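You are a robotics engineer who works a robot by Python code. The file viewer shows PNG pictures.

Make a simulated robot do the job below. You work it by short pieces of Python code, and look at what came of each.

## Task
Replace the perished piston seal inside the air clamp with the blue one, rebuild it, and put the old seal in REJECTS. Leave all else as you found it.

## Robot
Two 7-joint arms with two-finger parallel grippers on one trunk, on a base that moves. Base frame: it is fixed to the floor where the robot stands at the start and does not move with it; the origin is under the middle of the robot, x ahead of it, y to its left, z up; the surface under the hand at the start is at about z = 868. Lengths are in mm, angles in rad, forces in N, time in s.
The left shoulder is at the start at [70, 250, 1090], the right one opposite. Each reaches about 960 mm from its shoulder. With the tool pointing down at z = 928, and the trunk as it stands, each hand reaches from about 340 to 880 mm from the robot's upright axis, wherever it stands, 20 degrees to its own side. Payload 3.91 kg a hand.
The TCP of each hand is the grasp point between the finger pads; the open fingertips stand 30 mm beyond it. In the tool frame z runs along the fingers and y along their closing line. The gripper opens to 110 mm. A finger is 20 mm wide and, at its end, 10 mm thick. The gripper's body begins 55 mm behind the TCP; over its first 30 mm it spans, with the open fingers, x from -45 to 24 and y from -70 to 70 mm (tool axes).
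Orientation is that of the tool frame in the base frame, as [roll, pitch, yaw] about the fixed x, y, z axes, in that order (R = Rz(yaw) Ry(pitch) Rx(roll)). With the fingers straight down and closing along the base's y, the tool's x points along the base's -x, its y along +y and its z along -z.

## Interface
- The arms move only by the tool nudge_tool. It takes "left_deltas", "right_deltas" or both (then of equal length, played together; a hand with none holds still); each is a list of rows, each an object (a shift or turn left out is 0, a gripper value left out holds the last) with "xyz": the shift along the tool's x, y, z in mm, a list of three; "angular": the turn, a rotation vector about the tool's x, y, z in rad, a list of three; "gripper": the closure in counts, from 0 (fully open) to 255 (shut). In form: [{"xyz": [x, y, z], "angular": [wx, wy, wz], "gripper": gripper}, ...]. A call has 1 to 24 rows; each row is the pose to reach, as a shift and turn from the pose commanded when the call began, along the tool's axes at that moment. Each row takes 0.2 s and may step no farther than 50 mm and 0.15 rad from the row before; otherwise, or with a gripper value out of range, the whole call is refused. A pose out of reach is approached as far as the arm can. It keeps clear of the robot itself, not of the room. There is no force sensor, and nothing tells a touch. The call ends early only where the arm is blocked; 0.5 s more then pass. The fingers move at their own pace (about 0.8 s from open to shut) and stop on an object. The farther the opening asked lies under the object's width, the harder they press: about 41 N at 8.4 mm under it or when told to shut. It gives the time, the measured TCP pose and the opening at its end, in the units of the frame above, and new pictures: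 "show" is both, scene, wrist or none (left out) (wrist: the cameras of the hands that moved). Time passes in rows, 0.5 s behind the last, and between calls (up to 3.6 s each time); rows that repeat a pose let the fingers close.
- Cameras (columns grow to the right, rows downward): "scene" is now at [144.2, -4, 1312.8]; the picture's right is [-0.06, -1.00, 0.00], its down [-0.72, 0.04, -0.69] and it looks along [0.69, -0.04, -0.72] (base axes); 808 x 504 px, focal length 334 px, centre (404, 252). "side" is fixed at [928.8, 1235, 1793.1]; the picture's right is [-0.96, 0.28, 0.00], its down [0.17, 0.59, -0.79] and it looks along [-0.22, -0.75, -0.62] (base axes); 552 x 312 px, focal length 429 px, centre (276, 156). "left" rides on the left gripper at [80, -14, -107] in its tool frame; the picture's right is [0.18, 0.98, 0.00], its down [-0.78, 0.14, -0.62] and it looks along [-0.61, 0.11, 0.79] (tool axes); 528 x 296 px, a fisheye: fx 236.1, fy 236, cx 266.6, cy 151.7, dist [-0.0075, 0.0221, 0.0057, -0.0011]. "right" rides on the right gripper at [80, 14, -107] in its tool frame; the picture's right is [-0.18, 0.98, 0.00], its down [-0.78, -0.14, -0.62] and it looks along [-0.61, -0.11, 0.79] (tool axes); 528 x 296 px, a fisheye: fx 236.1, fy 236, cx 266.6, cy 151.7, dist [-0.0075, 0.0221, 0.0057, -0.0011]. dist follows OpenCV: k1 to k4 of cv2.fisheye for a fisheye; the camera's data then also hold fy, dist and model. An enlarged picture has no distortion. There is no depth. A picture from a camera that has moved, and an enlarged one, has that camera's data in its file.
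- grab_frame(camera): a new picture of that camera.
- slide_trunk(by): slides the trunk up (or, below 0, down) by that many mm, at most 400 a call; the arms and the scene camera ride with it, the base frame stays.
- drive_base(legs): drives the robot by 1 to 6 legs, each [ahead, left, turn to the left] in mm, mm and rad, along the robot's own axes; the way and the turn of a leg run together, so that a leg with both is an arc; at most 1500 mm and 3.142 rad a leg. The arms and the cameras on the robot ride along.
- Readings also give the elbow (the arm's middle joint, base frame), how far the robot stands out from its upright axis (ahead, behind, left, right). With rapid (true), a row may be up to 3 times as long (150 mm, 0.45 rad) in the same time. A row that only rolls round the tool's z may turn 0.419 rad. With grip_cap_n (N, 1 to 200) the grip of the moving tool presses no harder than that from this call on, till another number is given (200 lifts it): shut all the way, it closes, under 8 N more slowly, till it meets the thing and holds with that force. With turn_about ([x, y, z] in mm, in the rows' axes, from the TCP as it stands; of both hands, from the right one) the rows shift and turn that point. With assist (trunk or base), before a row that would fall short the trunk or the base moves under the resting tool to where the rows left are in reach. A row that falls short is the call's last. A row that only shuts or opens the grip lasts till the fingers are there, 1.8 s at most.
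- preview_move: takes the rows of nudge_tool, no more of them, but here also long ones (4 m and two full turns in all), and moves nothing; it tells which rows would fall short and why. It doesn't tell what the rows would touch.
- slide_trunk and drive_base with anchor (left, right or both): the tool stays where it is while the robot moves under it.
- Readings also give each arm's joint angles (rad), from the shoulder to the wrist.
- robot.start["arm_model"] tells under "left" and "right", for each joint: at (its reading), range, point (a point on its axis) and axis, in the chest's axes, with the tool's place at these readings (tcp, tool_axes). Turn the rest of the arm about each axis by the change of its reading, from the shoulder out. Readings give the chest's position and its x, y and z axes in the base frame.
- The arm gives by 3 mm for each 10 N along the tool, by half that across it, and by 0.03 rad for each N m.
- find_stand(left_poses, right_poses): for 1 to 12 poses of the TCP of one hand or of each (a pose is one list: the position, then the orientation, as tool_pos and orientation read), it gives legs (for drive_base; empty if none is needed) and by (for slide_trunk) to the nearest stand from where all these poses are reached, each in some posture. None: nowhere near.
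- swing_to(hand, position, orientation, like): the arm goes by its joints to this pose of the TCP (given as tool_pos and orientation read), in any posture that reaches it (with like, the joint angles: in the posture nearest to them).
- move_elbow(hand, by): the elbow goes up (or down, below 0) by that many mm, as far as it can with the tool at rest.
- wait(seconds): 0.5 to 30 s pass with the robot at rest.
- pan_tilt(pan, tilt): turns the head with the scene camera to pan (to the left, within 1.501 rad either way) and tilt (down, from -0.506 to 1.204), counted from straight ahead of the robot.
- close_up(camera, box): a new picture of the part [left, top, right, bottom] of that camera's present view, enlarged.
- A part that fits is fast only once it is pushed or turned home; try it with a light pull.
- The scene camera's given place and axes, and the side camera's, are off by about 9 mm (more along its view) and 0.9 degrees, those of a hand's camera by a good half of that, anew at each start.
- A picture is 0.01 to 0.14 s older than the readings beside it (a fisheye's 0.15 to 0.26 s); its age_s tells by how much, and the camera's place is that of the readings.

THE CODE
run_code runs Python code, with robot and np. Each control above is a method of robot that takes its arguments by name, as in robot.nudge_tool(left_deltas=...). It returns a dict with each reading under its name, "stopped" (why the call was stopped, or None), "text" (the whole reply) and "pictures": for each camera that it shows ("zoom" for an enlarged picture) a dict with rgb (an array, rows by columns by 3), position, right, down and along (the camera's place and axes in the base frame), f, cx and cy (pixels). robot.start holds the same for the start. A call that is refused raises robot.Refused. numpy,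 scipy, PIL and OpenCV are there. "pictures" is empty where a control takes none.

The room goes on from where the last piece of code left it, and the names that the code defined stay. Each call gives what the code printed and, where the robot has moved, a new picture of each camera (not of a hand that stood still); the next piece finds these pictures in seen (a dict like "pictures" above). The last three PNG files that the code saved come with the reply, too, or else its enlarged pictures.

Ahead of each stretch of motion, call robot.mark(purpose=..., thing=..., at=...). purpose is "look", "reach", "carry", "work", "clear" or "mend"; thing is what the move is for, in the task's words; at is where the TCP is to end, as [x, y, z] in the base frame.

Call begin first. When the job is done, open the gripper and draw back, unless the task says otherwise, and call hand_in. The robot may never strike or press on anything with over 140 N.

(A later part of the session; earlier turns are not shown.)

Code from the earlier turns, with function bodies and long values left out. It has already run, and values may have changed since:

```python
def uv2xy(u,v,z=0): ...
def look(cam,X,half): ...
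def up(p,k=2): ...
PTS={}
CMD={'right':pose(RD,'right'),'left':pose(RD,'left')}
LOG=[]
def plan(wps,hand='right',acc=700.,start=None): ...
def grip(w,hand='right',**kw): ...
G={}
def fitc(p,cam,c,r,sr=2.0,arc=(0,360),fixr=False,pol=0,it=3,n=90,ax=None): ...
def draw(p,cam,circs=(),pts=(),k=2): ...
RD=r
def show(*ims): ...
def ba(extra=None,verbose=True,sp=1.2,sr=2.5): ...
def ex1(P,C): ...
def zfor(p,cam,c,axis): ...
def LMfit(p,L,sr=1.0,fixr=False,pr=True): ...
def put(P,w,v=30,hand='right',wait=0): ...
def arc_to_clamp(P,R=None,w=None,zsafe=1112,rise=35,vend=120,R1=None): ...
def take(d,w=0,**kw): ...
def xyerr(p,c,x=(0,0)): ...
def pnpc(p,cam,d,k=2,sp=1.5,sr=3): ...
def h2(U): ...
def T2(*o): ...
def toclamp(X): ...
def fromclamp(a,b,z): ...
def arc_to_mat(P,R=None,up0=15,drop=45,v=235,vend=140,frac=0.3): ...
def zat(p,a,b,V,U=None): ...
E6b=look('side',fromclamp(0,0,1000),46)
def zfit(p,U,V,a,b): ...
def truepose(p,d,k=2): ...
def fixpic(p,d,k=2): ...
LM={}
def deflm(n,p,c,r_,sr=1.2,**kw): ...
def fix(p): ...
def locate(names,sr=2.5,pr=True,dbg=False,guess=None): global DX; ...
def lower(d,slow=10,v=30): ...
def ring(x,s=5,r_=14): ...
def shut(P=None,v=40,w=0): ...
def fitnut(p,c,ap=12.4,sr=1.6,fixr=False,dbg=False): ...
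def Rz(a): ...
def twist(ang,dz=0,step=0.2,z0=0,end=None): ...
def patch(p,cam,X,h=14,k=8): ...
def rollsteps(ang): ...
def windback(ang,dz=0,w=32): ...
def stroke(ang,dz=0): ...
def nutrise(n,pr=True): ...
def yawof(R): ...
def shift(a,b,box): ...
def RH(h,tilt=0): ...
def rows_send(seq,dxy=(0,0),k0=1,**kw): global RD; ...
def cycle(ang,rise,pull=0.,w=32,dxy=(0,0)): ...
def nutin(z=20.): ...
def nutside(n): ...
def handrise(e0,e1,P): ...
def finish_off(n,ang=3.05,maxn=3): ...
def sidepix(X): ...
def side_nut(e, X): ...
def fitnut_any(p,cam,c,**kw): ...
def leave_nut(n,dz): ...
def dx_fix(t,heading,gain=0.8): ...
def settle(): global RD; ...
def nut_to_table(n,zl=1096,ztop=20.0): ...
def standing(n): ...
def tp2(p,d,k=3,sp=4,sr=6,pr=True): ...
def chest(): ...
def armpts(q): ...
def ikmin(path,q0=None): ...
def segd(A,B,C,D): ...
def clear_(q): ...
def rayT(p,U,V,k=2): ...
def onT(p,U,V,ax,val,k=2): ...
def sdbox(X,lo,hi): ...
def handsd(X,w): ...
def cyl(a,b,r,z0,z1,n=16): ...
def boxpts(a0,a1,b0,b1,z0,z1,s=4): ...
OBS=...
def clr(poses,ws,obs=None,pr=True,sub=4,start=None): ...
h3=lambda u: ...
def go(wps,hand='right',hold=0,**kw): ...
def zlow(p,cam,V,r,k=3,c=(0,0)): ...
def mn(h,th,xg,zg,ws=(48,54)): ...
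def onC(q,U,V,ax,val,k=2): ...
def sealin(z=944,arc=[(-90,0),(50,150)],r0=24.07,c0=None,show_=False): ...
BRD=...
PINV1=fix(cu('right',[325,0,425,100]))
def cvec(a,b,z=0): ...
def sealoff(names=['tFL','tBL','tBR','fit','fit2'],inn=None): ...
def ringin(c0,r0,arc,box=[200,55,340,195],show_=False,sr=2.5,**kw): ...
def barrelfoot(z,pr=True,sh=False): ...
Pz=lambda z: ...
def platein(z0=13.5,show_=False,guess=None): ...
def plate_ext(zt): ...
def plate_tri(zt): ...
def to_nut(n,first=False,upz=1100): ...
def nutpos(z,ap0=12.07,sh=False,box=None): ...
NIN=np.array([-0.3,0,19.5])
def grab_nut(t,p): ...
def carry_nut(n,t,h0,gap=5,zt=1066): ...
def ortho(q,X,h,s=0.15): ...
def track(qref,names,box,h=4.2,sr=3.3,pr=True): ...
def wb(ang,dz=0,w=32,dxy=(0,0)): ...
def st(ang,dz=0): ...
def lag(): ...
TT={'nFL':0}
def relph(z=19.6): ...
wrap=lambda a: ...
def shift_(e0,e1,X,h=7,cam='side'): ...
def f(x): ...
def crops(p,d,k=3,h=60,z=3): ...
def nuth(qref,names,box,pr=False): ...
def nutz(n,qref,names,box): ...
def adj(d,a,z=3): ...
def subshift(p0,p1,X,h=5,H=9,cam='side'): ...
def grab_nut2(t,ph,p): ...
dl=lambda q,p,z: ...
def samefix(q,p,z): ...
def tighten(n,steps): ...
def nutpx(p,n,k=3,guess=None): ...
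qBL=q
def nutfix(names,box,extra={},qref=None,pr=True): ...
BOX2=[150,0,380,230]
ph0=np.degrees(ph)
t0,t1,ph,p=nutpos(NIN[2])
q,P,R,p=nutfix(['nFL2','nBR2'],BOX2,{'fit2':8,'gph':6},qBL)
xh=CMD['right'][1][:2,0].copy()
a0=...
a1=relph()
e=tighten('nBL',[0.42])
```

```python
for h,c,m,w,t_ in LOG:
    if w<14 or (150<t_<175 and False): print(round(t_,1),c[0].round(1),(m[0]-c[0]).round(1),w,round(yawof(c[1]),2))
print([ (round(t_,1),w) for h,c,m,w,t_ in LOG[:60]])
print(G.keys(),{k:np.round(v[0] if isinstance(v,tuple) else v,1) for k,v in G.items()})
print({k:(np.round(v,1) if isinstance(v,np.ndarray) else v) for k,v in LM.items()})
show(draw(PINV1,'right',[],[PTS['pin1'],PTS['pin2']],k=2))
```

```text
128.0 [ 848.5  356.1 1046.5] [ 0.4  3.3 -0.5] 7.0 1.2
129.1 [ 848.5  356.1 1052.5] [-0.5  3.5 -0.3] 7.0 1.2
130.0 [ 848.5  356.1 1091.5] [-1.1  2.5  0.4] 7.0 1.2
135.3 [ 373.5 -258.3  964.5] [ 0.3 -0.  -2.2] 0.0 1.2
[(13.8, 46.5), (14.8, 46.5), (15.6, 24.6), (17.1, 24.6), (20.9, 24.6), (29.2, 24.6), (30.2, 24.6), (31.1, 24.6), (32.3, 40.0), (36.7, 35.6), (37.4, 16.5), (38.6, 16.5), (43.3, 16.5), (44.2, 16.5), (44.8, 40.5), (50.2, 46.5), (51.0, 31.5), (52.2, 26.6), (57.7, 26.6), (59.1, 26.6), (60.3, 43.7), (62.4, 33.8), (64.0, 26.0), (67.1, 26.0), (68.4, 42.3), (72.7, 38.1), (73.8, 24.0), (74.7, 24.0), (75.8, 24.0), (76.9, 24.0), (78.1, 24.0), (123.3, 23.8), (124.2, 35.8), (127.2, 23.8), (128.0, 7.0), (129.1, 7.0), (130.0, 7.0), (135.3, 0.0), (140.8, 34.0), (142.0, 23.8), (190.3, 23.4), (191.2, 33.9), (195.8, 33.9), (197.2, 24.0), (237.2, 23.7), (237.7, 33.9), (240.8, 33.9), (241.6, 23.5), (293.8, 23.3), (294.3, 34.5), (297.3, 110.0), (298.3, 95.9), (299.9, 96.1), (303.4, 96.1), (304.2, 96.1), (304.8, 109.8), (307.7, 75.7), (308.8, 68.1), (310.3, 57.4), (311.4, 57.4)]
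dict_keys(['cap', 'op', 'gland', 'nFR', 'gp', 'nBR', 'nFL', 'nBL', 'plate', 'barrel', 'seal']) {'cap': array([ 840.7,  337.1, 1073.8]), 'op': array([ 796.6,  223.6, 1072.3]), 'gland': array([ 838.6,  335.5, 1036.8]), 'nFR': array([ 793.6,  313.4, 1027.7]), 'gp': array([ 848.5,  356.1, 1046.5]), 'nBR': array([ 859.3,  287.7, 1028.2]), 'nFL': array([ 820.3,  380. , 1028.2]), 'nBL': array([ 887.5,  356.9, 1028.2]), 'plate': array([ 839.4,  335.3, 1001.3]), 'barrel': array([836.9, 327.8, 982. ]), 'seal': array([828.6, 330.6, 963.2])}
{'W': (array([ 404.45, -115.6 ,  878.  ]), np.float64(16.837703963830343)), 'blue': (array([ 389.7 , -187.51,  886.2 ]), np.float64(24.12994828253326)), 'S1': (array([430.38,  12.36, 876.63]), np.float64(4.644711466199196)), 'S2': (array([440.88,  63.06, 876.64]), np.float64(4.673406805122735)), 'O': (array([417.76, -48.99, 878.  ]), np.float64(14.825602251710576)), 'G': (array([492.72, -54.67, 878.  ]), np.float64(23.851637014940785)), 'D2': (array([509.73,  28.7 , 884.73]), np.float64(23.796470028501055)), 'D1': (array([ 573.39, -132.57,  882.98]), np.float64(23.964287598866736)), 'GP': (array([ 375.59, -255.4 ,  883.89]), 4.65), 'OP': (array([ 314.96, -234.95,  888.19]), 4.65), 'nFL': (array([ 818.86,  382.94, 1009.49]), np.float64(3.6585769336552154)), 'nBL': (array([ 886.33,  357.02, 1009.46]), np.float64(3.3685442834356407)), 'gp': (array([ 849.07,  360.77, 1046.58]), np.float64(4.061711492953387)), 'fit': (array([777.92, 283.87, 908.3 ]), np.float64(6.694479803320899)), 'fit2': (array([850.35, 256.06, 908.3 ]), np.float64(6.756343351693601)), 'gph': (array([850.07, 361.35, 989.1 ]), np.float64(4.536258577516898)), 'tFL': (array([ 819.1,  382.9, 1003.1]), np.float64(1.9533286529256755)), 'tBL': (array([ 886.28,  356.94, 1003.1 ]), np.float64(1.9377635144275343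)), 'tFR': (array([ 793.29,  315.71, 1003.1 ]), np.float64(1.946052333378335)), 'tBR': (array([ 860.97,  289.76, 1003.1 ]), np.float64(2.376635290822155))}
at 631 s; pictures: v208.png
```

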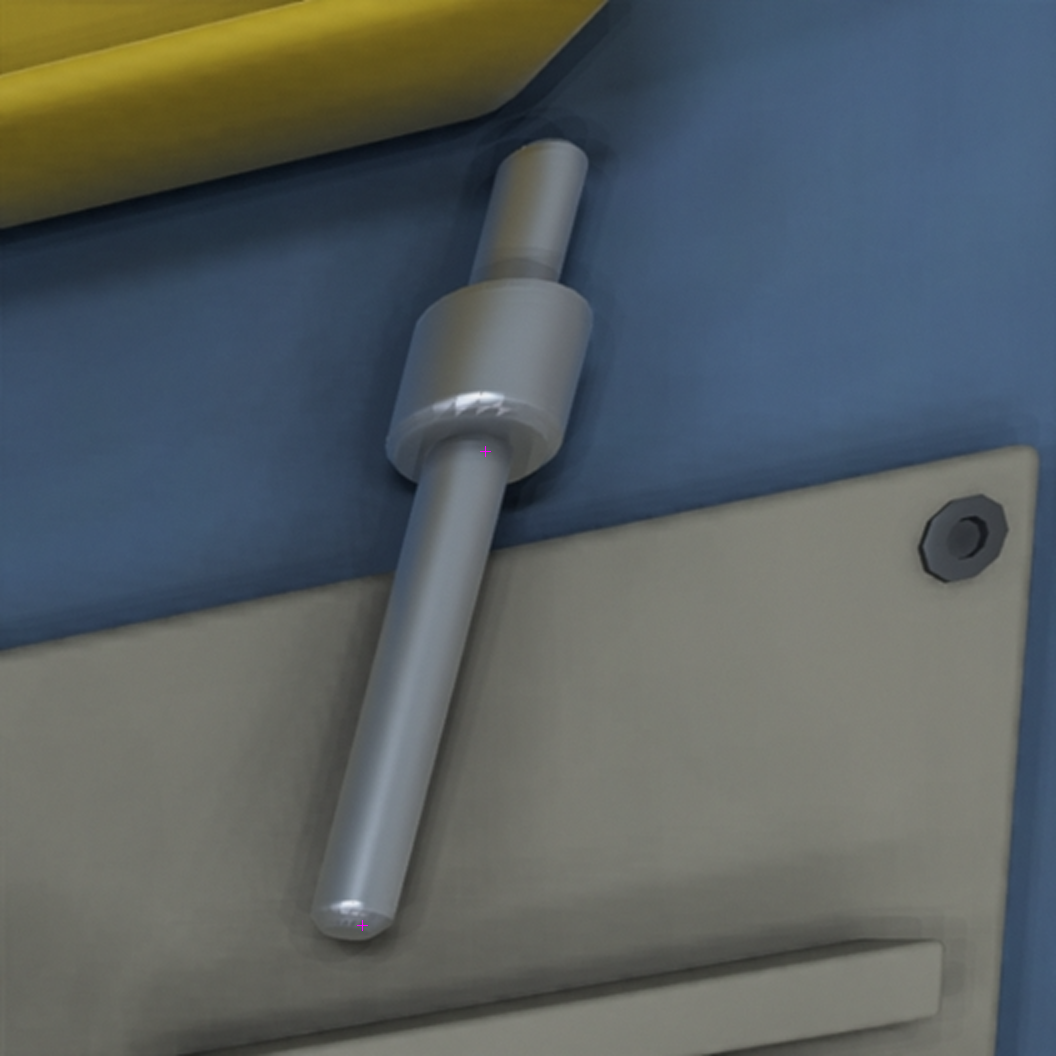

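```python
A=CMD['right'][0];RBR=RH(1.426);EBR=np.array([861.0,288.7,1027.8])
WP=[dict(P=np.r_[A[:2],1058],b=12,v=200),dict(P=fromclamp(48,0,1094),b=25),dict(P=np.r_[EBR[:2],1058],R=RBR,b=12),dict(P=EBR,v=120)]
ps,gs=plan(WP);print(len(ps));o=clr(ps,34,{**OBS,**BRD},start=CMD['right'])
WP=[dict(P=np.r_[A[:2],1096],R=RH(1.0),b=22,v=200),dict(P=np.r_[EBR[:2],1096],R=RBR,b=22),dict(P=EBR,v=150)]
ps,gs=plan(WP);print(len(ps));o=clr(ps,34,{**OBS,**BRD},start=CMD['right'])
```

```text
9
{'rod': (10.6, 'tip', 2), 'fork': (36.7, 'fing', 8), 'tFL': (40.9, 'tip', 0), 'tBL': (12.7, 'tip', 0), 'tFR': (40.0, 'fing', 8), 'tBR': (13.4, 'tip', 8), 'plate': (8.8, 'tip', 8), 'elb': (104.7, 'box', 8), 'airb': (252.5, 'body', 8), 'wall': (12.7, 'cam', 1), 'airs': (233.4, 'wrist', 8)}
9
{'rod': (13.3, 'tip', 5), 'fork': (36.7, 'fing', 8), 'tFL': (40.8, 'tip', 0), 'tBL': (12.7, 'tip', 0), 'tFR': (40.0, 'fing', 8), 'tBR': (13.4, 'tip', 8), 'plate': (8.8, 'tip', 8), 'elb': (104.7, 'box', 8), 'airb': (252.5, 'body', 8), 'wall': (15.7, 'cam', 0), 'airs': (233.4, 'wrist', 8)}
at 631 s; pictures: none, as the robot has not moved
```

```python
WP[-1]['P']=EBR+[0,0,1.0]
robot.mark(purpose='reach',thing='nut',at=[float(x) for x in EBR])
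grip(34);go(WP);settle()
t0,t,ph,p=nutpos(NIN[2]+1,sh=True)
```

```text
t 631.7 rows 1 meas [ 886.4  356.8 1026.7] m-c [-0.6  0.8 -1. ] rot mrad [-3.  6.  2.] w 33.9 q [ 1.48  0.17 -1.97  1.   -1.42  1.17 -0.02] 
t 634.7 rows 9 meas [ 861.3  290.2 1026.7] m-c [ 0.3  1.5 -2.1] rot mrad [-1. -1.  1.] w 33.9 q [ 1.49  0.34 -1.97  1.18 -1.48  1.15 -0.7 ] 
   nut in tool [-1.19 -0.77 20.5 ] by size [-0.24 -0.63 19.06] ap 12.2 phase 7.0 rel tool 15.2 q 0.98
at 635 s; pictures: scene, right, side, v209.png
```

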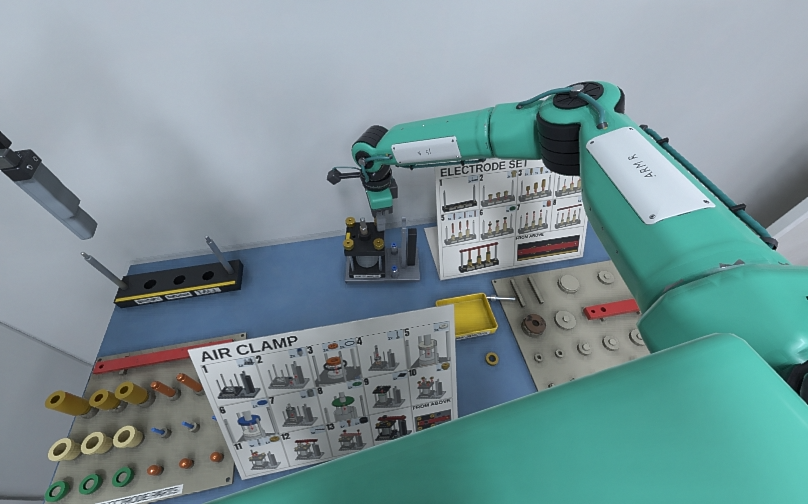

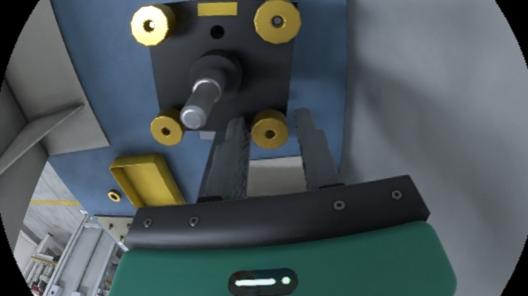

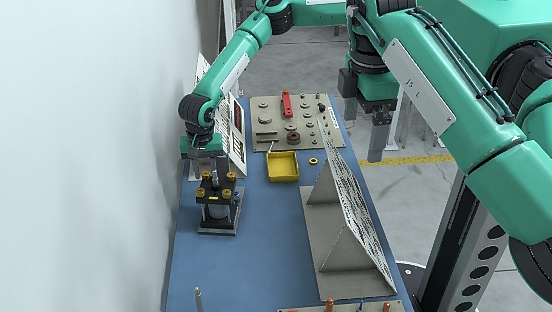

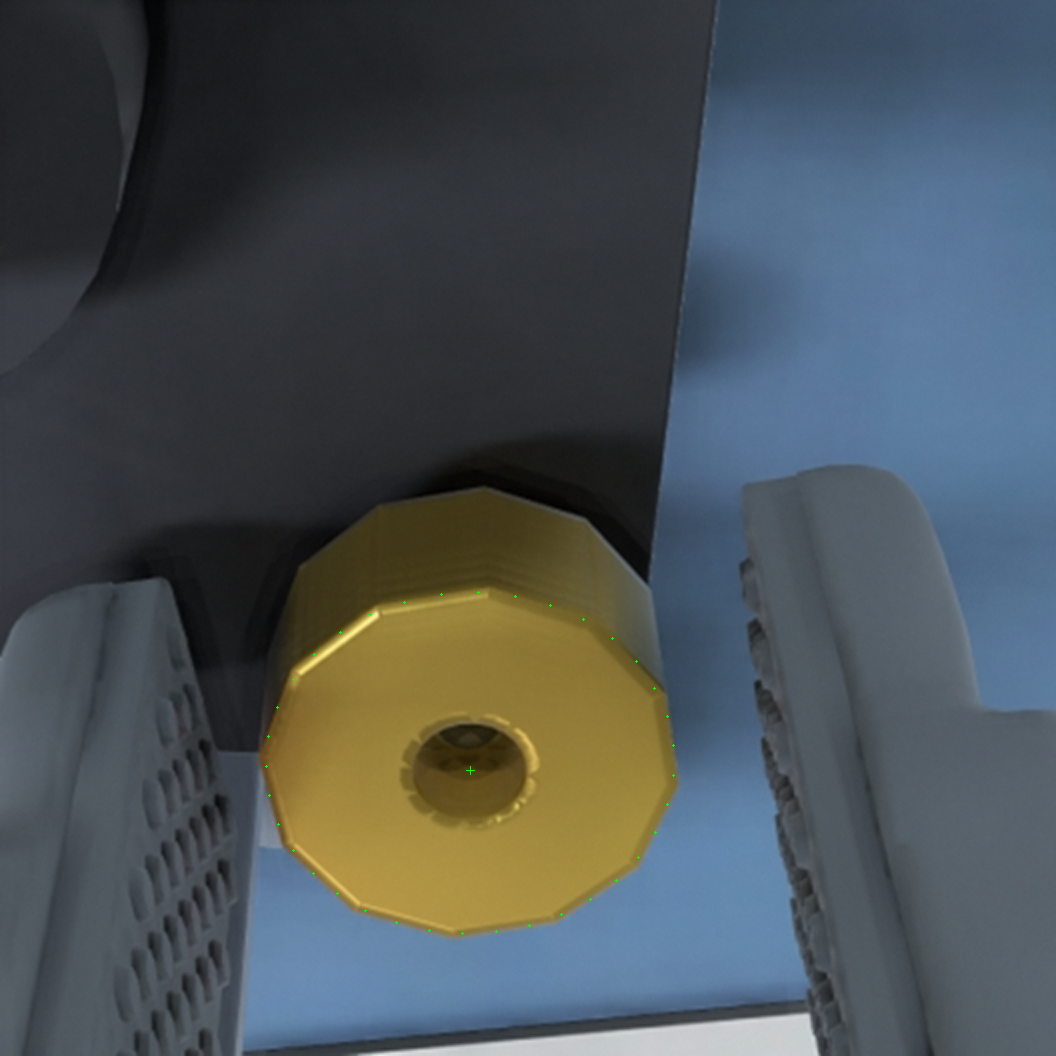

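```python
robot.mark(purpose='work',thing='nut',at=[float(x) for x in CMD['right'][0]])
grip(0)
e=tighten('nBR',[0.42,0.42]);print(yawof(CMD['right'][1]))
for n in ('nFR','nFL','nBR','nBL'): print(n,subshift(E6b,e,PTS[n],h=9,H=13))
```

```text
t 635.7 rows 1 meas [ 860.9  290.6 1026.7] m-c [-0.1  1.9 -2.1] rot mrad [-3. -0.  1.] w 23.2 q [ 1.49  0.34 -1.96  1.18 -1.48  1.15 -0.7 ] 
t 636.5 rows 2 m-c [ 0.3  1.5 -1.8] rot [-2.  2.  7.] w 23.4 j7 -0.29 
   lag 7 7 slip deg 24.7 rise (np.float32(0.01), np.float64(0.15), 0.94) TT 25.39
1.006
nFR (np.float32(-0.02), np.float64(0.06), 0.98)
nFL (np.float32(-0.02), np.float64(0.02), 0.97)
nBR (np.float32(0.01), np.float64(0.15), 0.94)
nBL (np.float32(0.02), np.float64(0.1), 0.94)
at 637 s; pictures: scene, right, side, 1317_zoom.png, 1320_zoom.png, 1322_zoom.png
```

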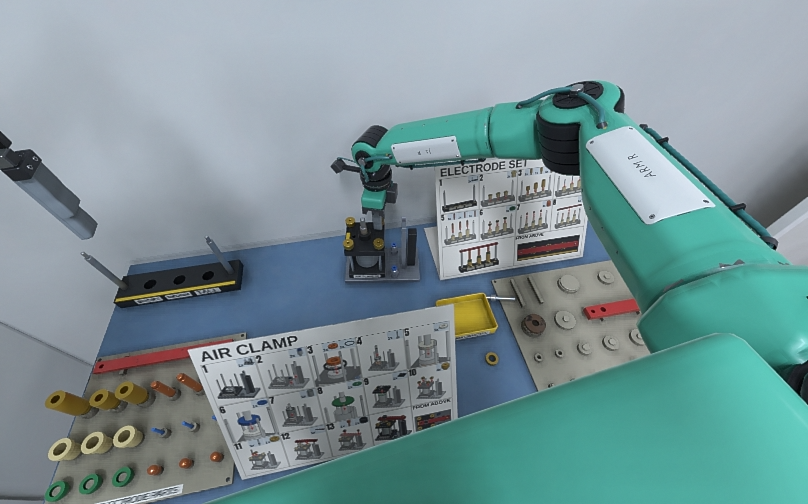

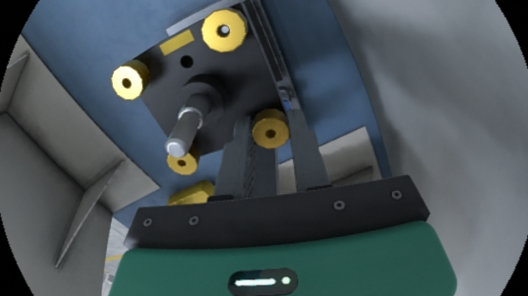

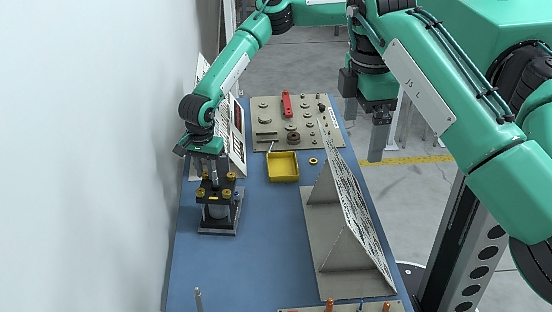

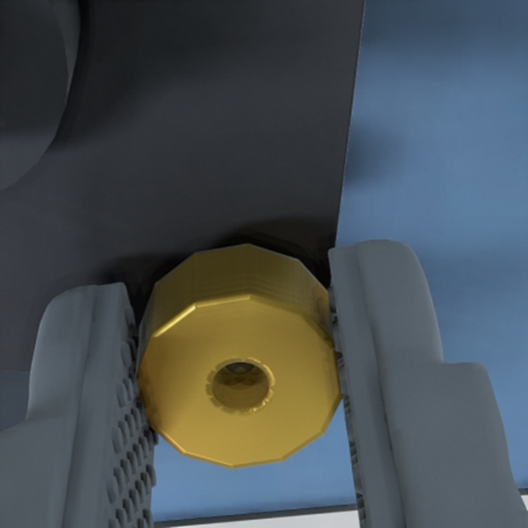

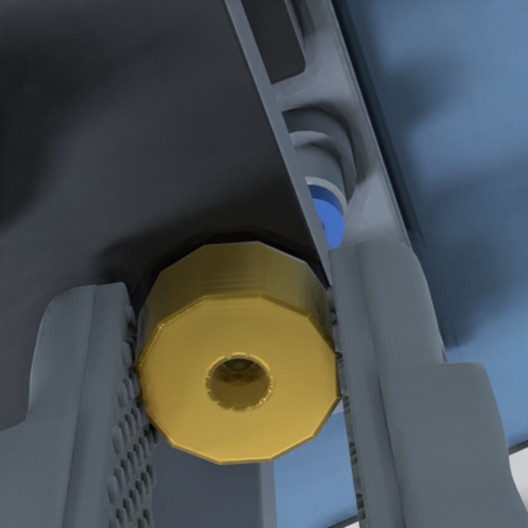

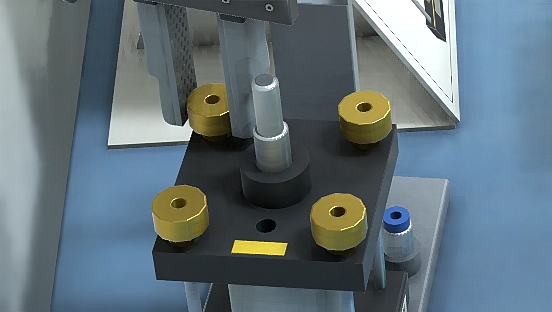

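```python
BOX3=[100,0,300,200]
q,P,R,p=nutfix(['nFL2','nBL2','nBR2','nFR2'],BOX3)
for it in range(1):
    c,r_,qq=fitc(q,'right',PTS['gph'],4.5,sr=1.5,pol=1);print('gph',c.round(2),toclamp(c).round(2),round(r_,2),qq)
    c2,r2,qq=fitc(q,'right',PTS['rod'],4.6,sr=2.5,pol=-1);print('rod',c2.round(2),toclamp(c2).round(2),round(r2,2),qq)
show(draw(q,'right',[(c,r_),(c2,r2),(np.r_[PTS['rod'][:2],1026],8),(fromclamp(0,0,1005.8),16)],[PTS[n] for n in ['nFL2','nBL2','nBR2','nFR2']],k=3))
```

```text
true [ 860.77  289.68 1029.  ] [  36.29  -36.02 1029.  ] true-cmd [-0.23  0.98  0.2 ] rot [-0.4  0.9  7.2] rms 0.13
{'nFL2': [-0.1, 0.2], 'nBL2': [0.0, 0.1], 'nBR2': [0.2, -0.2], 'nFR2': [-0.0, -0.2]}
gph [849.23 360.94 989.1 ] [ -0.05  26.35 989.1 ] 4.68 0.9666666666666667
rod [ 839.31  336.11 1053.  ] [  -0.4    -0.38 1053.  ] 4.53 0.7333333333333333
at 637 s; pictures: v210.png
```

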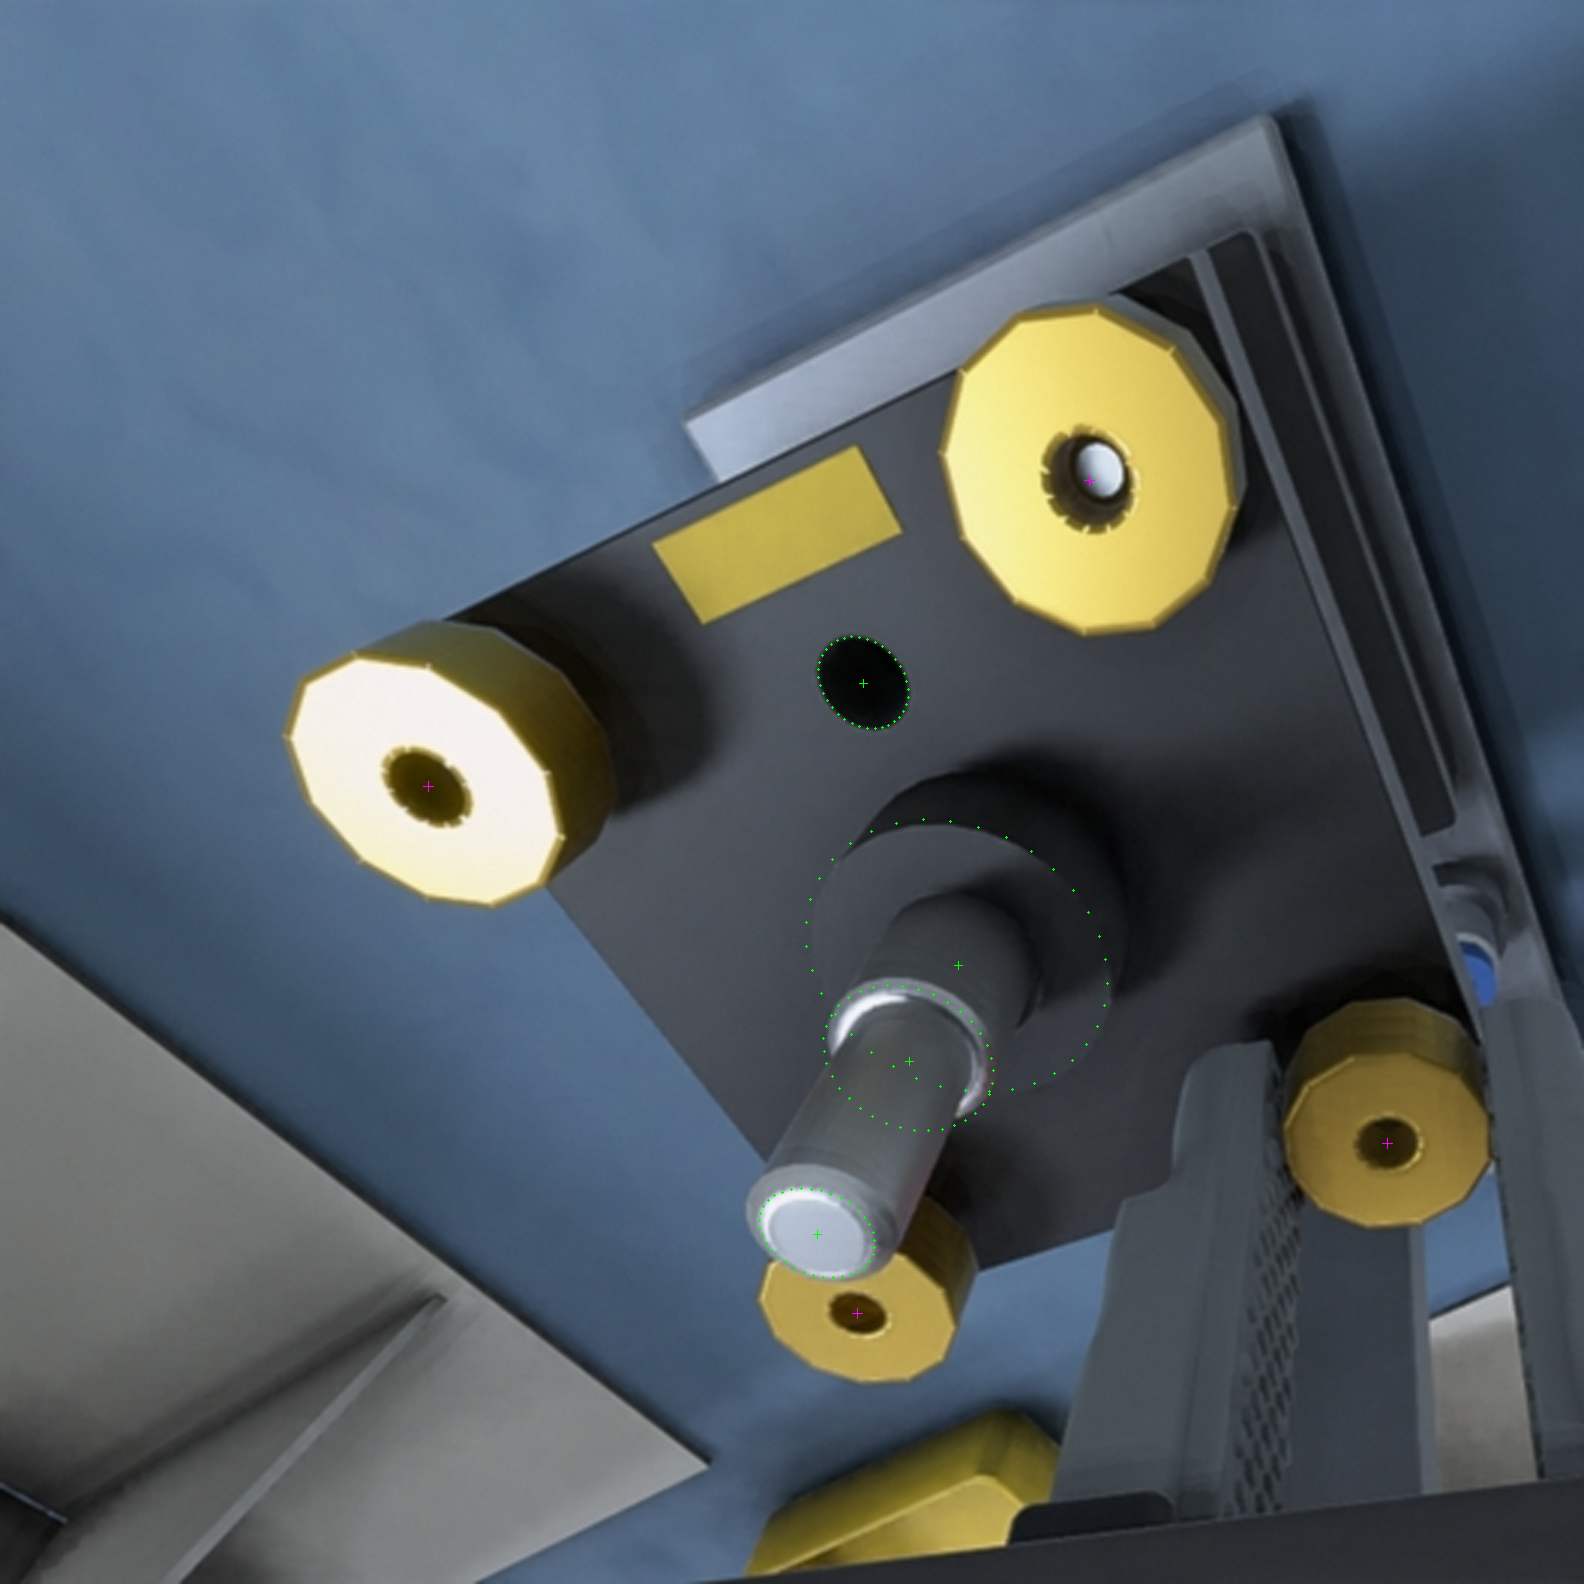

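```python
PTS['gph']=np.array([849.28,360.98,989.1]);PTS['rod2']=np.array([839.31,336.11,1053.0]);Q4=q
c,ap,ph,qq=fitnut(q,PTS['nFL2'],sr=1.0);h=ph-np.radians(15)+np.radians(60);print(np.degrees(ph),h)
A=CMD['right'][0];RFL=RH(h);EFL=np.r_[PTS['tipFL'][:2],1029.0]+RFL@np.array([0.3,0,0])+[-0.2,-0.9,0]
WP=[dict(P=np.r_[A[:2],1097],b=22,v=200),dict(P=np.r_[EFL[:2],1097],R=RFL,b=22),dict(P=EFL,v=150)]
ps,gs=plan(WP);print(len(ps));o=clr(ps,34,{**OBS,**BRD},start=CMD['right'])
assert min(v[0] for v in o.values())>8
robot.mark(purpose='reach',thing='nut',at=[float(x) for x in EFL])
grip(34);go(WP);settle()
t0,t,ph,p=nutpos(NIN[2],sh=True)
```

```text
24.394867261577893 1.2111689176989553
7
{'rod': (6.5, 'tip', 2), 'fork': (47.2, 'fing', 0), 'tFL': (13.9, 'tip', 6), 'tBL': (41.1, 'fing', 6), 'tFR': (41.2, 'tip', 0), 'tBR': (13.1, 'tip', 0), 'plate': (10.0, 'tip', 6), 'elb': (101.5, 'box', 0), 'airb': (190.5, 'body', 5), 'wall': (45.4, 'cam', 0), 'airs': (191.2, 'wrist', 6)}
Traceback (most recent call last):
  File "code227", line 6, in <module>
    assert min(v[0] for v in o.values())>8
           ^^^^^^^^^^^^^^^^^^^^^^^^^^^^^^^
AssertionError
at 637 s; pictures: none, as the robot has not moved
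```

```python
WP=[dict(P=np.r_[A[:2],1104],b=22,v=200),dict(P=np.r_[EFL[:2],1104],R=RFL,b=22),dict(P=EFL,v=150)]
ps,gs=plan(WP);print(len(ps));o=clr(ps,34,{**OBS,**BRD},start=CMD['right'])
assert min(v[0] for v in o.values())>8
robot.mark(purpose='reach',thing='nut',at=[float(x) for x in EFL])
grip(34);go(WP);settle()
t0,t,ph,p=nutpos(NIN[2],sh=True)
```

```text
8
{'rod': (12.0, 'tip', 2), 'fork': (47.2, 'fing', 0), 'tFL': (13.9, 'tip', 7), 'tBL': (41.1, 'fing', 7), 'tFR': (41.2, 'tip', 0), 'tBR': (13.1, 'tip', 0), 'plate': (10.0, 'tip', 7), 'elb': (101.5, 'box', 0), 'airb': (190.5, 'body', 5), 'wall': (45.4, 'cam', 0), 'airs': (191.2, 'wrist', 7)}
t 637.8 rows 1 meas [ 861.5  291.2 1029.4] m-c [0.5 2.5 0.6] rot mrad [-2.  2.  6.] w 34.5 q [ 1.49  0.34 -1.97  1.18 -1.48  1.15 -0.29] 
t 639.9 rows 8 meas [ 818.8  385.5 1027.1] m-c [-0.2  3.3 -1.9] rot mrad [0. 1. 6.] w 34.5 q [ 1.51  0.24 -1.98  1.31 -1.52  1.14 -0.26] 
   nut in tool [-0.56 -0.29 19.5 ] by size [-1.   -0.35 20.16] ap 12.01 phase 24.2 rel tool 14.4 q 0.93
at 640 s; pictures: scene, right, side, v211.png
```

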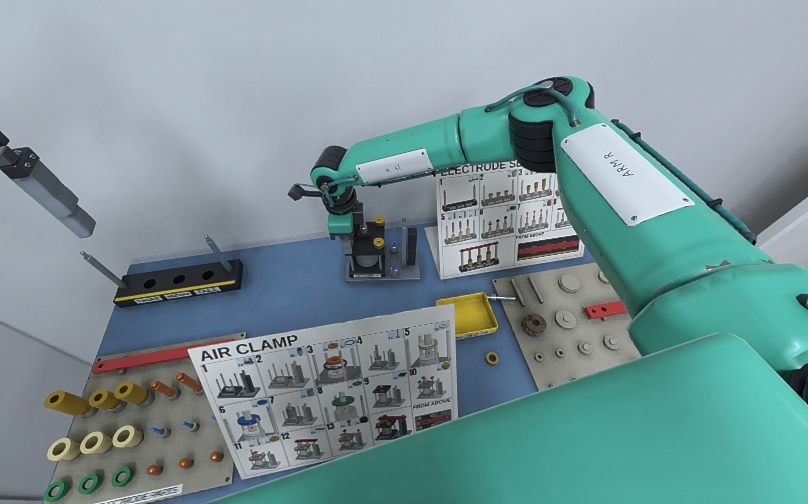

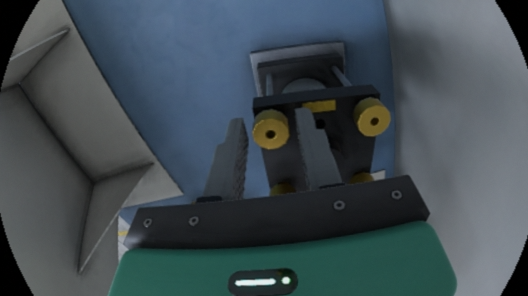

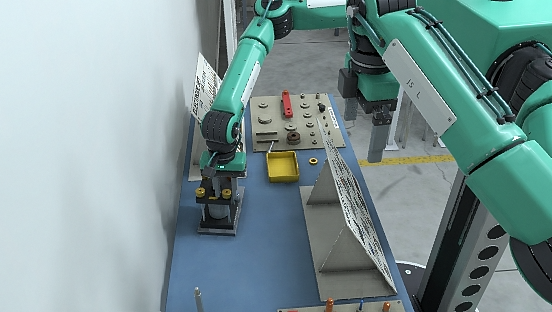

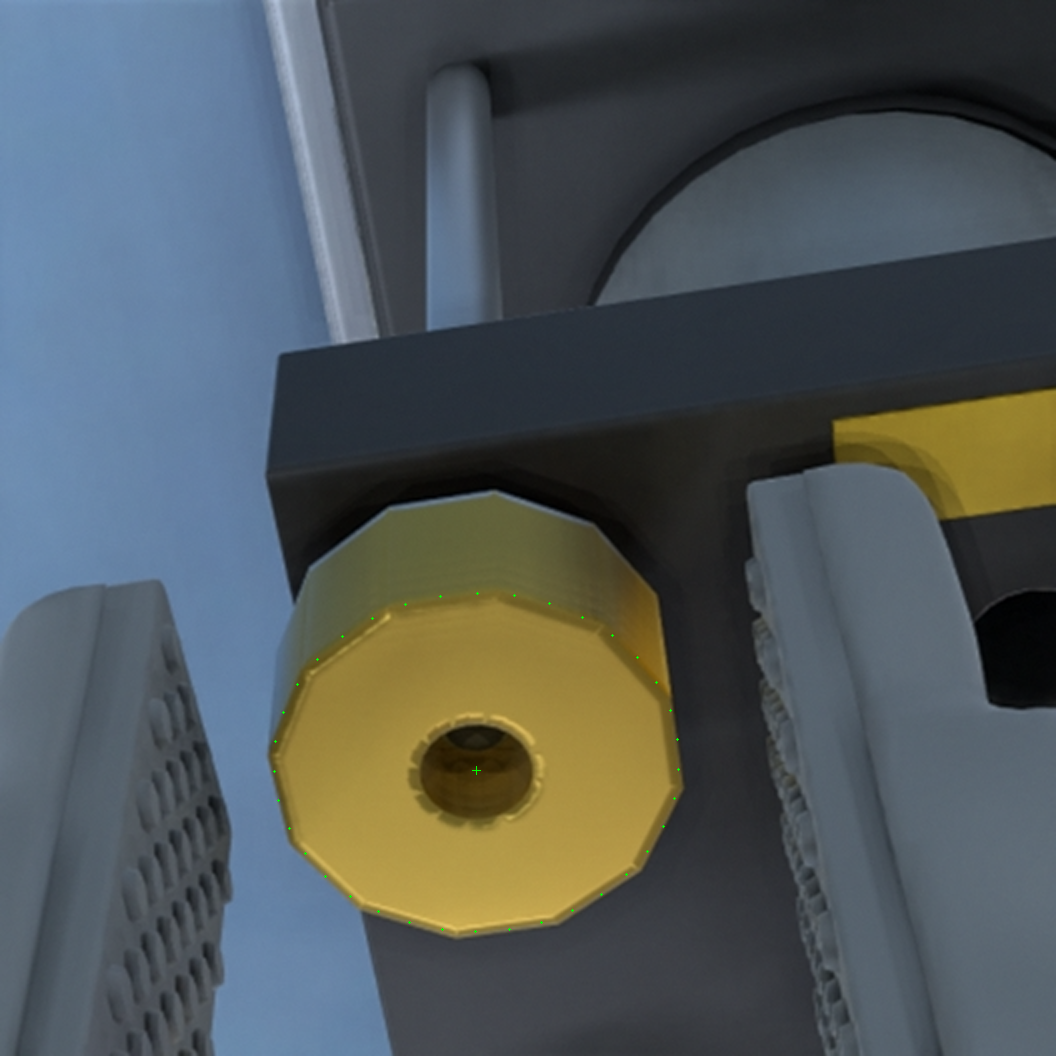

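```python
robot.mark(purpose='work',thing='nut',at=[float(x) for x in CMD['right'][0]])
grip(0)
e=tighten('nFL',[0.42,0.42]);print(yawof(CMD['right'][1]))
for n in ('nFR','nFL','nBR','nBL'): print(n,subshift(E6b,e,PTS[n],h=9,H=13))
```

```text
t 641.0 rows 1 meas [ 818.6  385.2 1027.2] m-c [-0.4  3.  -1.8] rot mrad [-2.  1.  6.] w 23.4 q [ 1.51  0.24 -1.98  1.31 -1.52  1.14 -0.26] 
t 642.4 rows 2 m-c [-0.4  2.9 -1.9] rot [-3.  2.  8.] w 23.5 j7 0.159 
   lag 8 3 slip deg 24.1 rise (np.float32(0.05), np.float64(-0.01), 0.95) TT 26.51
0.7911689176989555
nFR (-4.0, np.float64(0.88), 0.32)
nFL (np.float32(0.05), np.float64(-0.01), 0.95)
nBR (np.float32(0.05), np.float64(0.14), 0.97)
nBL (np.float32(0.01), np.float64(0.12), 0.97)
at 643 s; pictures: scene, right, side, 1332_zoom.png, 1335_zoom.png, 1337_zoom.png
```

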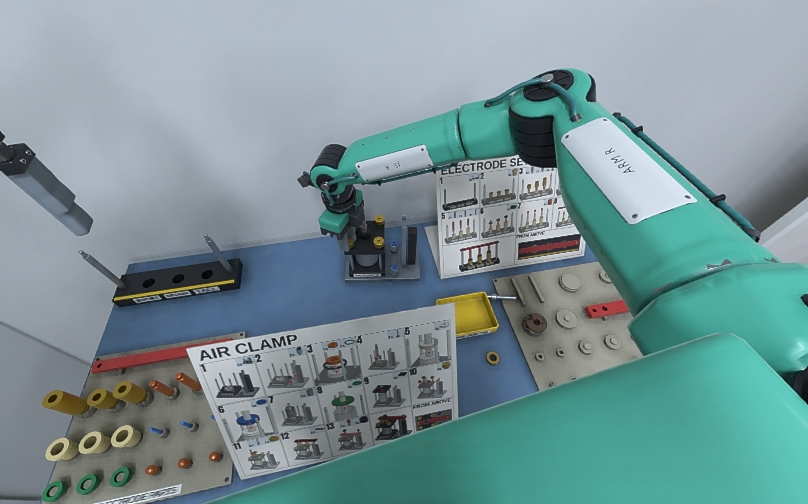

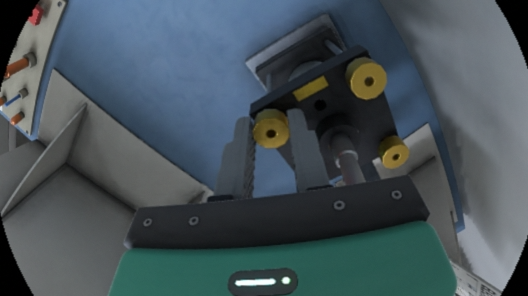

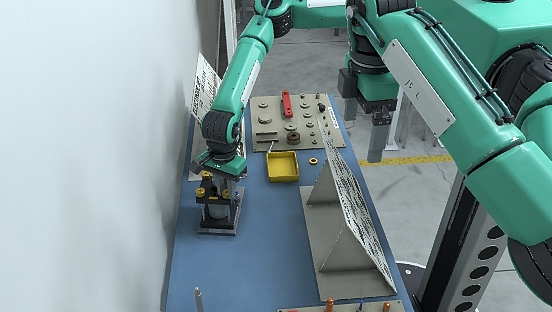

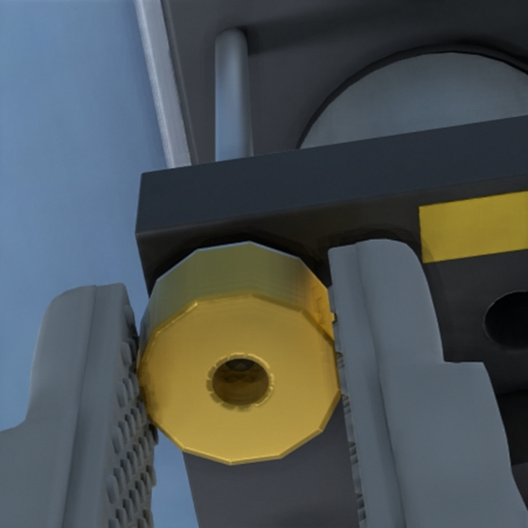

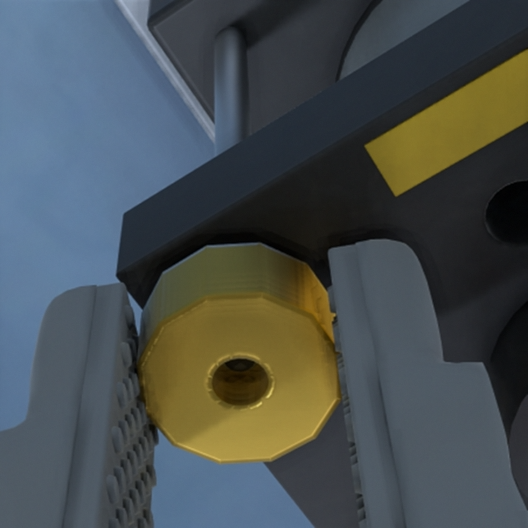

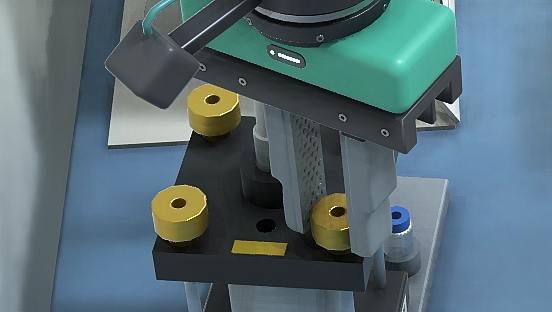

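```python
def RL(h,lam):
    hx=np.array([np.cos(h),np.sin(h),0]);ez=np.array([0,0,1.]);z=np.sin(lam)*hx-np.cos(lam)*ez;x=np.cos(lam)*hx+np.sin(lam)*ez
    return np.array([x,np.cross(z,x),z]).T
dp=PTS['pin2']-PTS['pin1'];print(np.linalg.norm(dp));dp/=np.linalg.norm(dp);hp=np.arctan2(dp[1],dp[0]);inc=np.arcsin(-dp[2]);print(hp,np.degrees(inc))
s=look('scene',PTS['pin2'],60);e=look('side',PTS['pin2'],46)
pts=[PTS['pin1'],PTS['pin2'],PTS['pin1']+dp*74]
show(draw(s,'scene',[],pts,k=1),draw(e,'side',[],pts,k=1))
print(chest()[0],RD['right_elbow'] if 'right_elbow' in RD else [k for k in RD])
for lamd in (30,40,48):
    lam=np.radians(lamd);Rp=RL(hp,lam);phi=np.pi/2-inc-lam
    C=PTS['pin1']+dp*10;C[2]=869.6
    Pp=C-Rp@np.array([-10,0,30]);top=Rp.T@(PTS['pin1']-Pp);dt=Rp.T@dp
    print('lam',lamd,'phi',round(np.degrees(phi),1),'P',Pp.round(1),'top in tool',top.round(1),'dir',dt.round(2))
    ps,_=plan([dict(P=[800,380,1100]),dict(P=[690,200,1080],R=RH(hp)),dict(P=Pp-Rp[:,2]*60,R=Rp),dict(P=Pp)]);qs=ikmin(ps);print('   q',np.round(qs[-1],2))
    for hI in (1.2,1.8,2.2,2.5,2.77):
        Ri=RL(hI,-phi);Pi=np.r_[PTS['gph'][:2],1048.4]-Ri@top
        ps2,_=plan([dict(P=Pp+[0,0,150]),dict(P=[700,250,1120],R=RL((hp+hI)/2,0)),dict(P=Pi+[0,0,30],R=Ri),dict(P=Pi)],start=(Pp,Rp));q2=ikmin(ps2,qs[-1])
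        o=clr([(Pi+[0,0,20],Ri),(Pi,Ri)],16,{**OBS,**BRD},pr=False)
        print('   h',hI,np.round(q2[-1],2),{k:v[:2] for k,v in o.items() if v[0]<60})
```

```text
47.852323217387024
0.9764129230569693 13.197609402449762
[ 186.   497.5 1400.3] [604.1, 120.4, 1379.8]
lam 30 phi 46.8 P [590.5  31.3 900.6] top in tool [-13.1   0.   15.8] dir [ 0.73 -0.    0.68]
   q [ 1.23  1.25 -2.12  1.69 -1.12  0.35 -1.14]
   h 1.2 [ 1.35 -0.34 -2.23  0.32 -1.56  1.85 -0.65] {'rod': (13.5, 'tip'), 'tFL': (23.8, 'tip'), 'tBL': (23.8, 'tip'), 'plate': (32.5, 'tip')}
   h 1.8 [ 1.55 -0.14 -2.26  1.05 -1.77  1.6  -0.66] {'rod': (7.4, 'tip'), 'tFL': (27.3, 'tip'), 'tBL': (28.5, 'tip'), 'tFR': (58.4, 'tip'), 'plate': (32.5, 'tip')}
   h 2.2 [ 1.62 -0.04 -2.28  1.35 -2.    1.43 -0.74] {'rod': (1.1, 'tip'), 'tFL': (31.8, 'tip'), 'tBL': (34.1, 'tip'), 'tFR': (54.5, 'tip'), 'plate': (32.5, 'tip')}
   h 2.5 [ 1.65  0.05 -2.29  1.52 -2.22  1.31 -0.83] {'rod': (1.0, 'tip'), 'tFL': (33.7, 'tip'), 'tBL': (38.1, 'tip'), 'tFR': (53.0, 'tip'), 'plate': (32.5, 'tip')}
   h 2.77 [ 1.65  0.16 -2.28  1.64 -2.42  1.19 -0.96] {'rod': (0.5, 'tip'), 'tFL': (32.1, 'tip'), 'tBL': (40.9, 'tip'), 'tFR': (50.6, 'fing'), 'tBR': (59.0, 'tip'), 'plate': (32.6, 'tip')}
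lam 40 phi 36.8 P [587.5  26.9 899. ] top in tool [-10.6   0.   15.5] dir [ 0.6 -0.   0.8]
   q [ 1.02  1.28 -1.91  1.62 -0.58  0.38 -1.73]
   h 1.2 [ 1.44 -0.16 -2.06  0.66 -1.57  1.75 -0.48] {'rod': (13.5, 'tip'), 'tFL': (25.7, 'tip'), 'tBL': (25.7, 'tip'), 'plate': (35.2, 'tip')}
   h 1.8 [ 1.55 -0.03 -2.12  1.12 -1.79  1.55 -0.69] {'rod': (7.4, 'tip'), 'tFL': (27.7, 'tip'), 'tBL': (31.5, 'tip'), 'tFR': (59.1, 'tip'), 'plate': (35.2, 'tip')}
   h 2.2 [ 1.59  0.06 -2.14  1.36 -1.97  1.4  -0.86] {'rod': (1.1, 'tip'), 'tFL': (32.2, 'tip'), 'tBL': (36.1, 'tip'), 'tFR': (55.9, 'tip'), 'plate': (35.2, 'tip')}
   h 2.5 [ 1.61  0.15 -2.15  1.5  -2.13  1.28 -1.01] {'rod': (1.0, 'tip'), 'tFL': (34.3, 'tip'), 'tBL': (39.3, 'tip'), 'tFR': (53.6, 'tip'), 'plate': (35.2, 'tip')}
   h 2.77 [ 1.61  0.24 -2.14  1.6  -2.27  1.15 -1.18] {'rod': (1.9, 'tip'), 'tFL': (32.7, 'tip'), 'tBL': (41.6, 'tip'), 'tFR': (53.4, 'tip'), 'tBR': (59.3, 'tip'), 'plate': (35.2, 'tip')}
lam 48 phi 28.8 P [585.3  23.6 897.1] top in tool [-8.5  0.  15.6] dir [ 0.48 -0.    0.88]
   q [ 0.86  1.28 -1.77  1.56 -0.23  0.48 -2.1 ]
   h 1.2 [ 1.45 -0.05 -1.94  0.83 -1.62  1.68 -0.42] {'rod': (13.4, 'tip'), 'tFL': (27.7, 'tip'), 'tBL': (27.7, 'tip'), 'plate': (37.6, 'tip')}
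   h 1.8 [ 1.52  0.05 -1.99  1.16 -1.81  1.52 -0.73] {'rod': (7.3, 'tip'), 'tFL': (28.7, 'tip'), 'tBL': (33.6, 'tip'), 'tFR': (59.2, 'tip'), 'plate': (37.6, 'tip')}
   h 2.2 [ 1.55  0.14 -2.02  1.36 -1.95  1.39 -0.96] {'rod': (1.1, 'tip'), 'tFL': (32.8, 'tip'), 'tBL': (37.0, 'tip'), 'tFR': (57.2, 'tip'), 'plate': (37.6, 'tip')}
   h 2.5 [ 1.56  0.21 -2.02  1.47 -2.05  1.28 -1.16] {'rod': (1.0, 'tip'), 'tFL': (34.8, 'tip'), 'tBL': (39.4, 'tip'), 'tFR': (54.3, 'tip'), 'plate': (37.6, 'tip')}
   h 2.77 [ 1.56  0.29 -2.02  1.55 -2.13  1.16 -1.37] {'rod': (1.9, 'tip'), 'tFL': (33.2, 'tip'), 'tBL': (41.6, 'tip'), 'tFR': (53.7, 'tip'), 'tBR': (59.3, 'tip'), 'plate': (37.6, 'tip')}
at 643 s; pictures: v212.png
```

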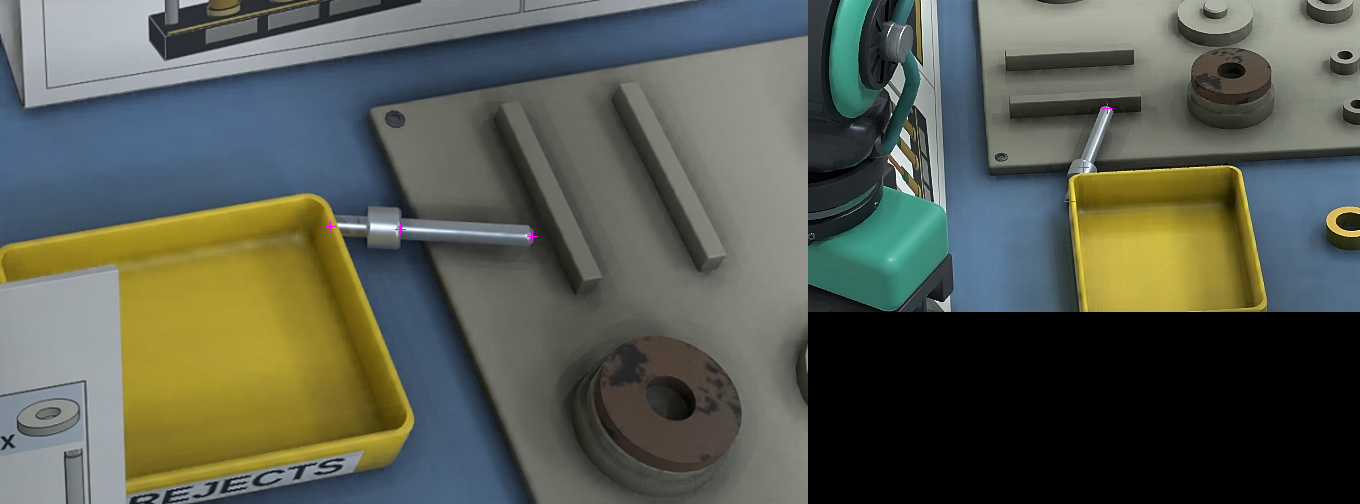

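```python
def boxpts(c0,c1,w,z0,z1,step=2.0):
    c0=np.array(c0[:2]);c1=np.array(c1[:2]);L=np.linalg.norm(c1-c0);d=(c1-c0)/L;n=np.array([-d[1],d[0]])
    return np.array([[*(c0+d*s+n*o),z] for s in np.arange(0,L+.1,step) for o in (-w/2,0,w/2) for z in (z0,z1)])
s=look('scene',PTS['pin1'],40)
show(draw(s,'scene',[],[PTS[n] for n in ('p1a','p1b','p2a','p2b','pin1')],k=1))
MATO={'rail':boxpts(PTS['p1a'],PTS['p1b'],8,874,880),'rail2':boxpts(PTS['p2a'],PTS['p2b'],8,874,880),
 'tray':np.array([[*uv2xy(u,v)[:2],889] for u in np.arange(500,597,4) for v in (226,345)]+[[*uv2xy(u,v)[:2],889] for v in np.arange(226,346,4) for u in (500,596)]),
 'old':np.array([[509.7+24*np.cos(a),28+24*np.sin(a),893] for a in np.arange(0,6.28,0.2)])}
lam=np.radians(40);Rp=RL(hp,lam);phi=np.pi/2-inc-lam
C=PTS['pin1']+dp*12;C[2]=869.6;Pp=C-Rp@np.array([-10,0,30]);print(Pp,Rp.T@(PTS['pin1']-Pp))
clr([(Pp+[0,0,20],Rp),(Pp,Rp)],20,MATO)
A=CMD['right'][0];Pre=Pp+[0,0,22]
WP=[dict(P=np.r_[A[:2],1062],b=14,v=200),dict(P=[740,330,1075],R=RL(0.85,0.05),b=70),dict(P=[625,90,1030],R=RL(hp,0.55),b=60,w=21),dict(P=Pre+[0,0,30],R=Rp,b=20,v=180),dict(P=Pre,v=120)]
ps,gs=plan(WP);print(len(ps));o=clr(ps,34,{**OBS,**BRD,**MATO},start=CMD['right']);print(np.round(ikmin(ps),2))
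```

```text
[588.6   28.53 899.01] [-12.04  -0.    14.26]
{'rail': (4.2, 'tip', 1), 'rail2': (41.0, 'fing', 1), 'tray': (43.5, 'tip', 1), 'old': (25.1, 'fing', 1)}
14
{'rod': (7.6, 'fing', 0), 'fork': (44.1, 'tip', 4), 'tFL': (13.6, 'tip', 0), 'tBL': (39.5, 'tip', 0), 'tFR': (36.7, 'tip', 2), 'tBR': (67.5, 'fing', 0), 'plate': (13.3, 'tip', 0), 'elb': (79.5, 'tip', 13), 'airb': (93.2, 'body', 5), 'wall': (90.3, 'cam', 0), 'airs': (102.3, 'body', 4), 'rail': (15.7, 'tip', 13), 'rail2': (52.5, 'fing', 13), 'tray': (43.8, 'tip', 13), 'old': (31.5, 'fing', 13)}
[[ 1.55  0.24 -2.    1.31 -1.48  1.15  0.15]
 [ 1.6   0.31 -2.    1.44 -1.49  1.15  0.19]
 [ 1.63  0.42 -2.02  1.62 -1.55  1.11  0.24]
 [ 1.64  0.55 -2.04  1.77 -1.62  1.04  0.24]
 [ 1.64  0.7  -2.06  1.87 -1.69  0.95  0.2 ]
 [ 1.62  0.85 -2.08  1.94 -1.74  0.86  0.11]
 [ 1.6   1.   -2.1   1.97 -1.75  0.76 -0.03]
 [ 1.58  1.14 -2.11  1.99 -1.69  0.66 -0.22]
 [ 1.54  1.26 -2.11  1.96 -1.56  0.58 -0.49]
 [ 1.46  1.33 -2.09  1.91 -1.37  0.5  -0.78]
 [ 1.34  1.36 -2.05  1.85 -1.14  0.44 -1.07]
 [ 1.19  1.37 -1.96  1.77 -0.89  0.42 -1.38]
 [ 1.08  1.34 -1.9   1.7  -0.73  0.41 -1.57]
 [ 1.04  1.32 -1.88  1.67 -0.69  0.4  -1.61]]
at 643 s; pictures: v213.png
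```

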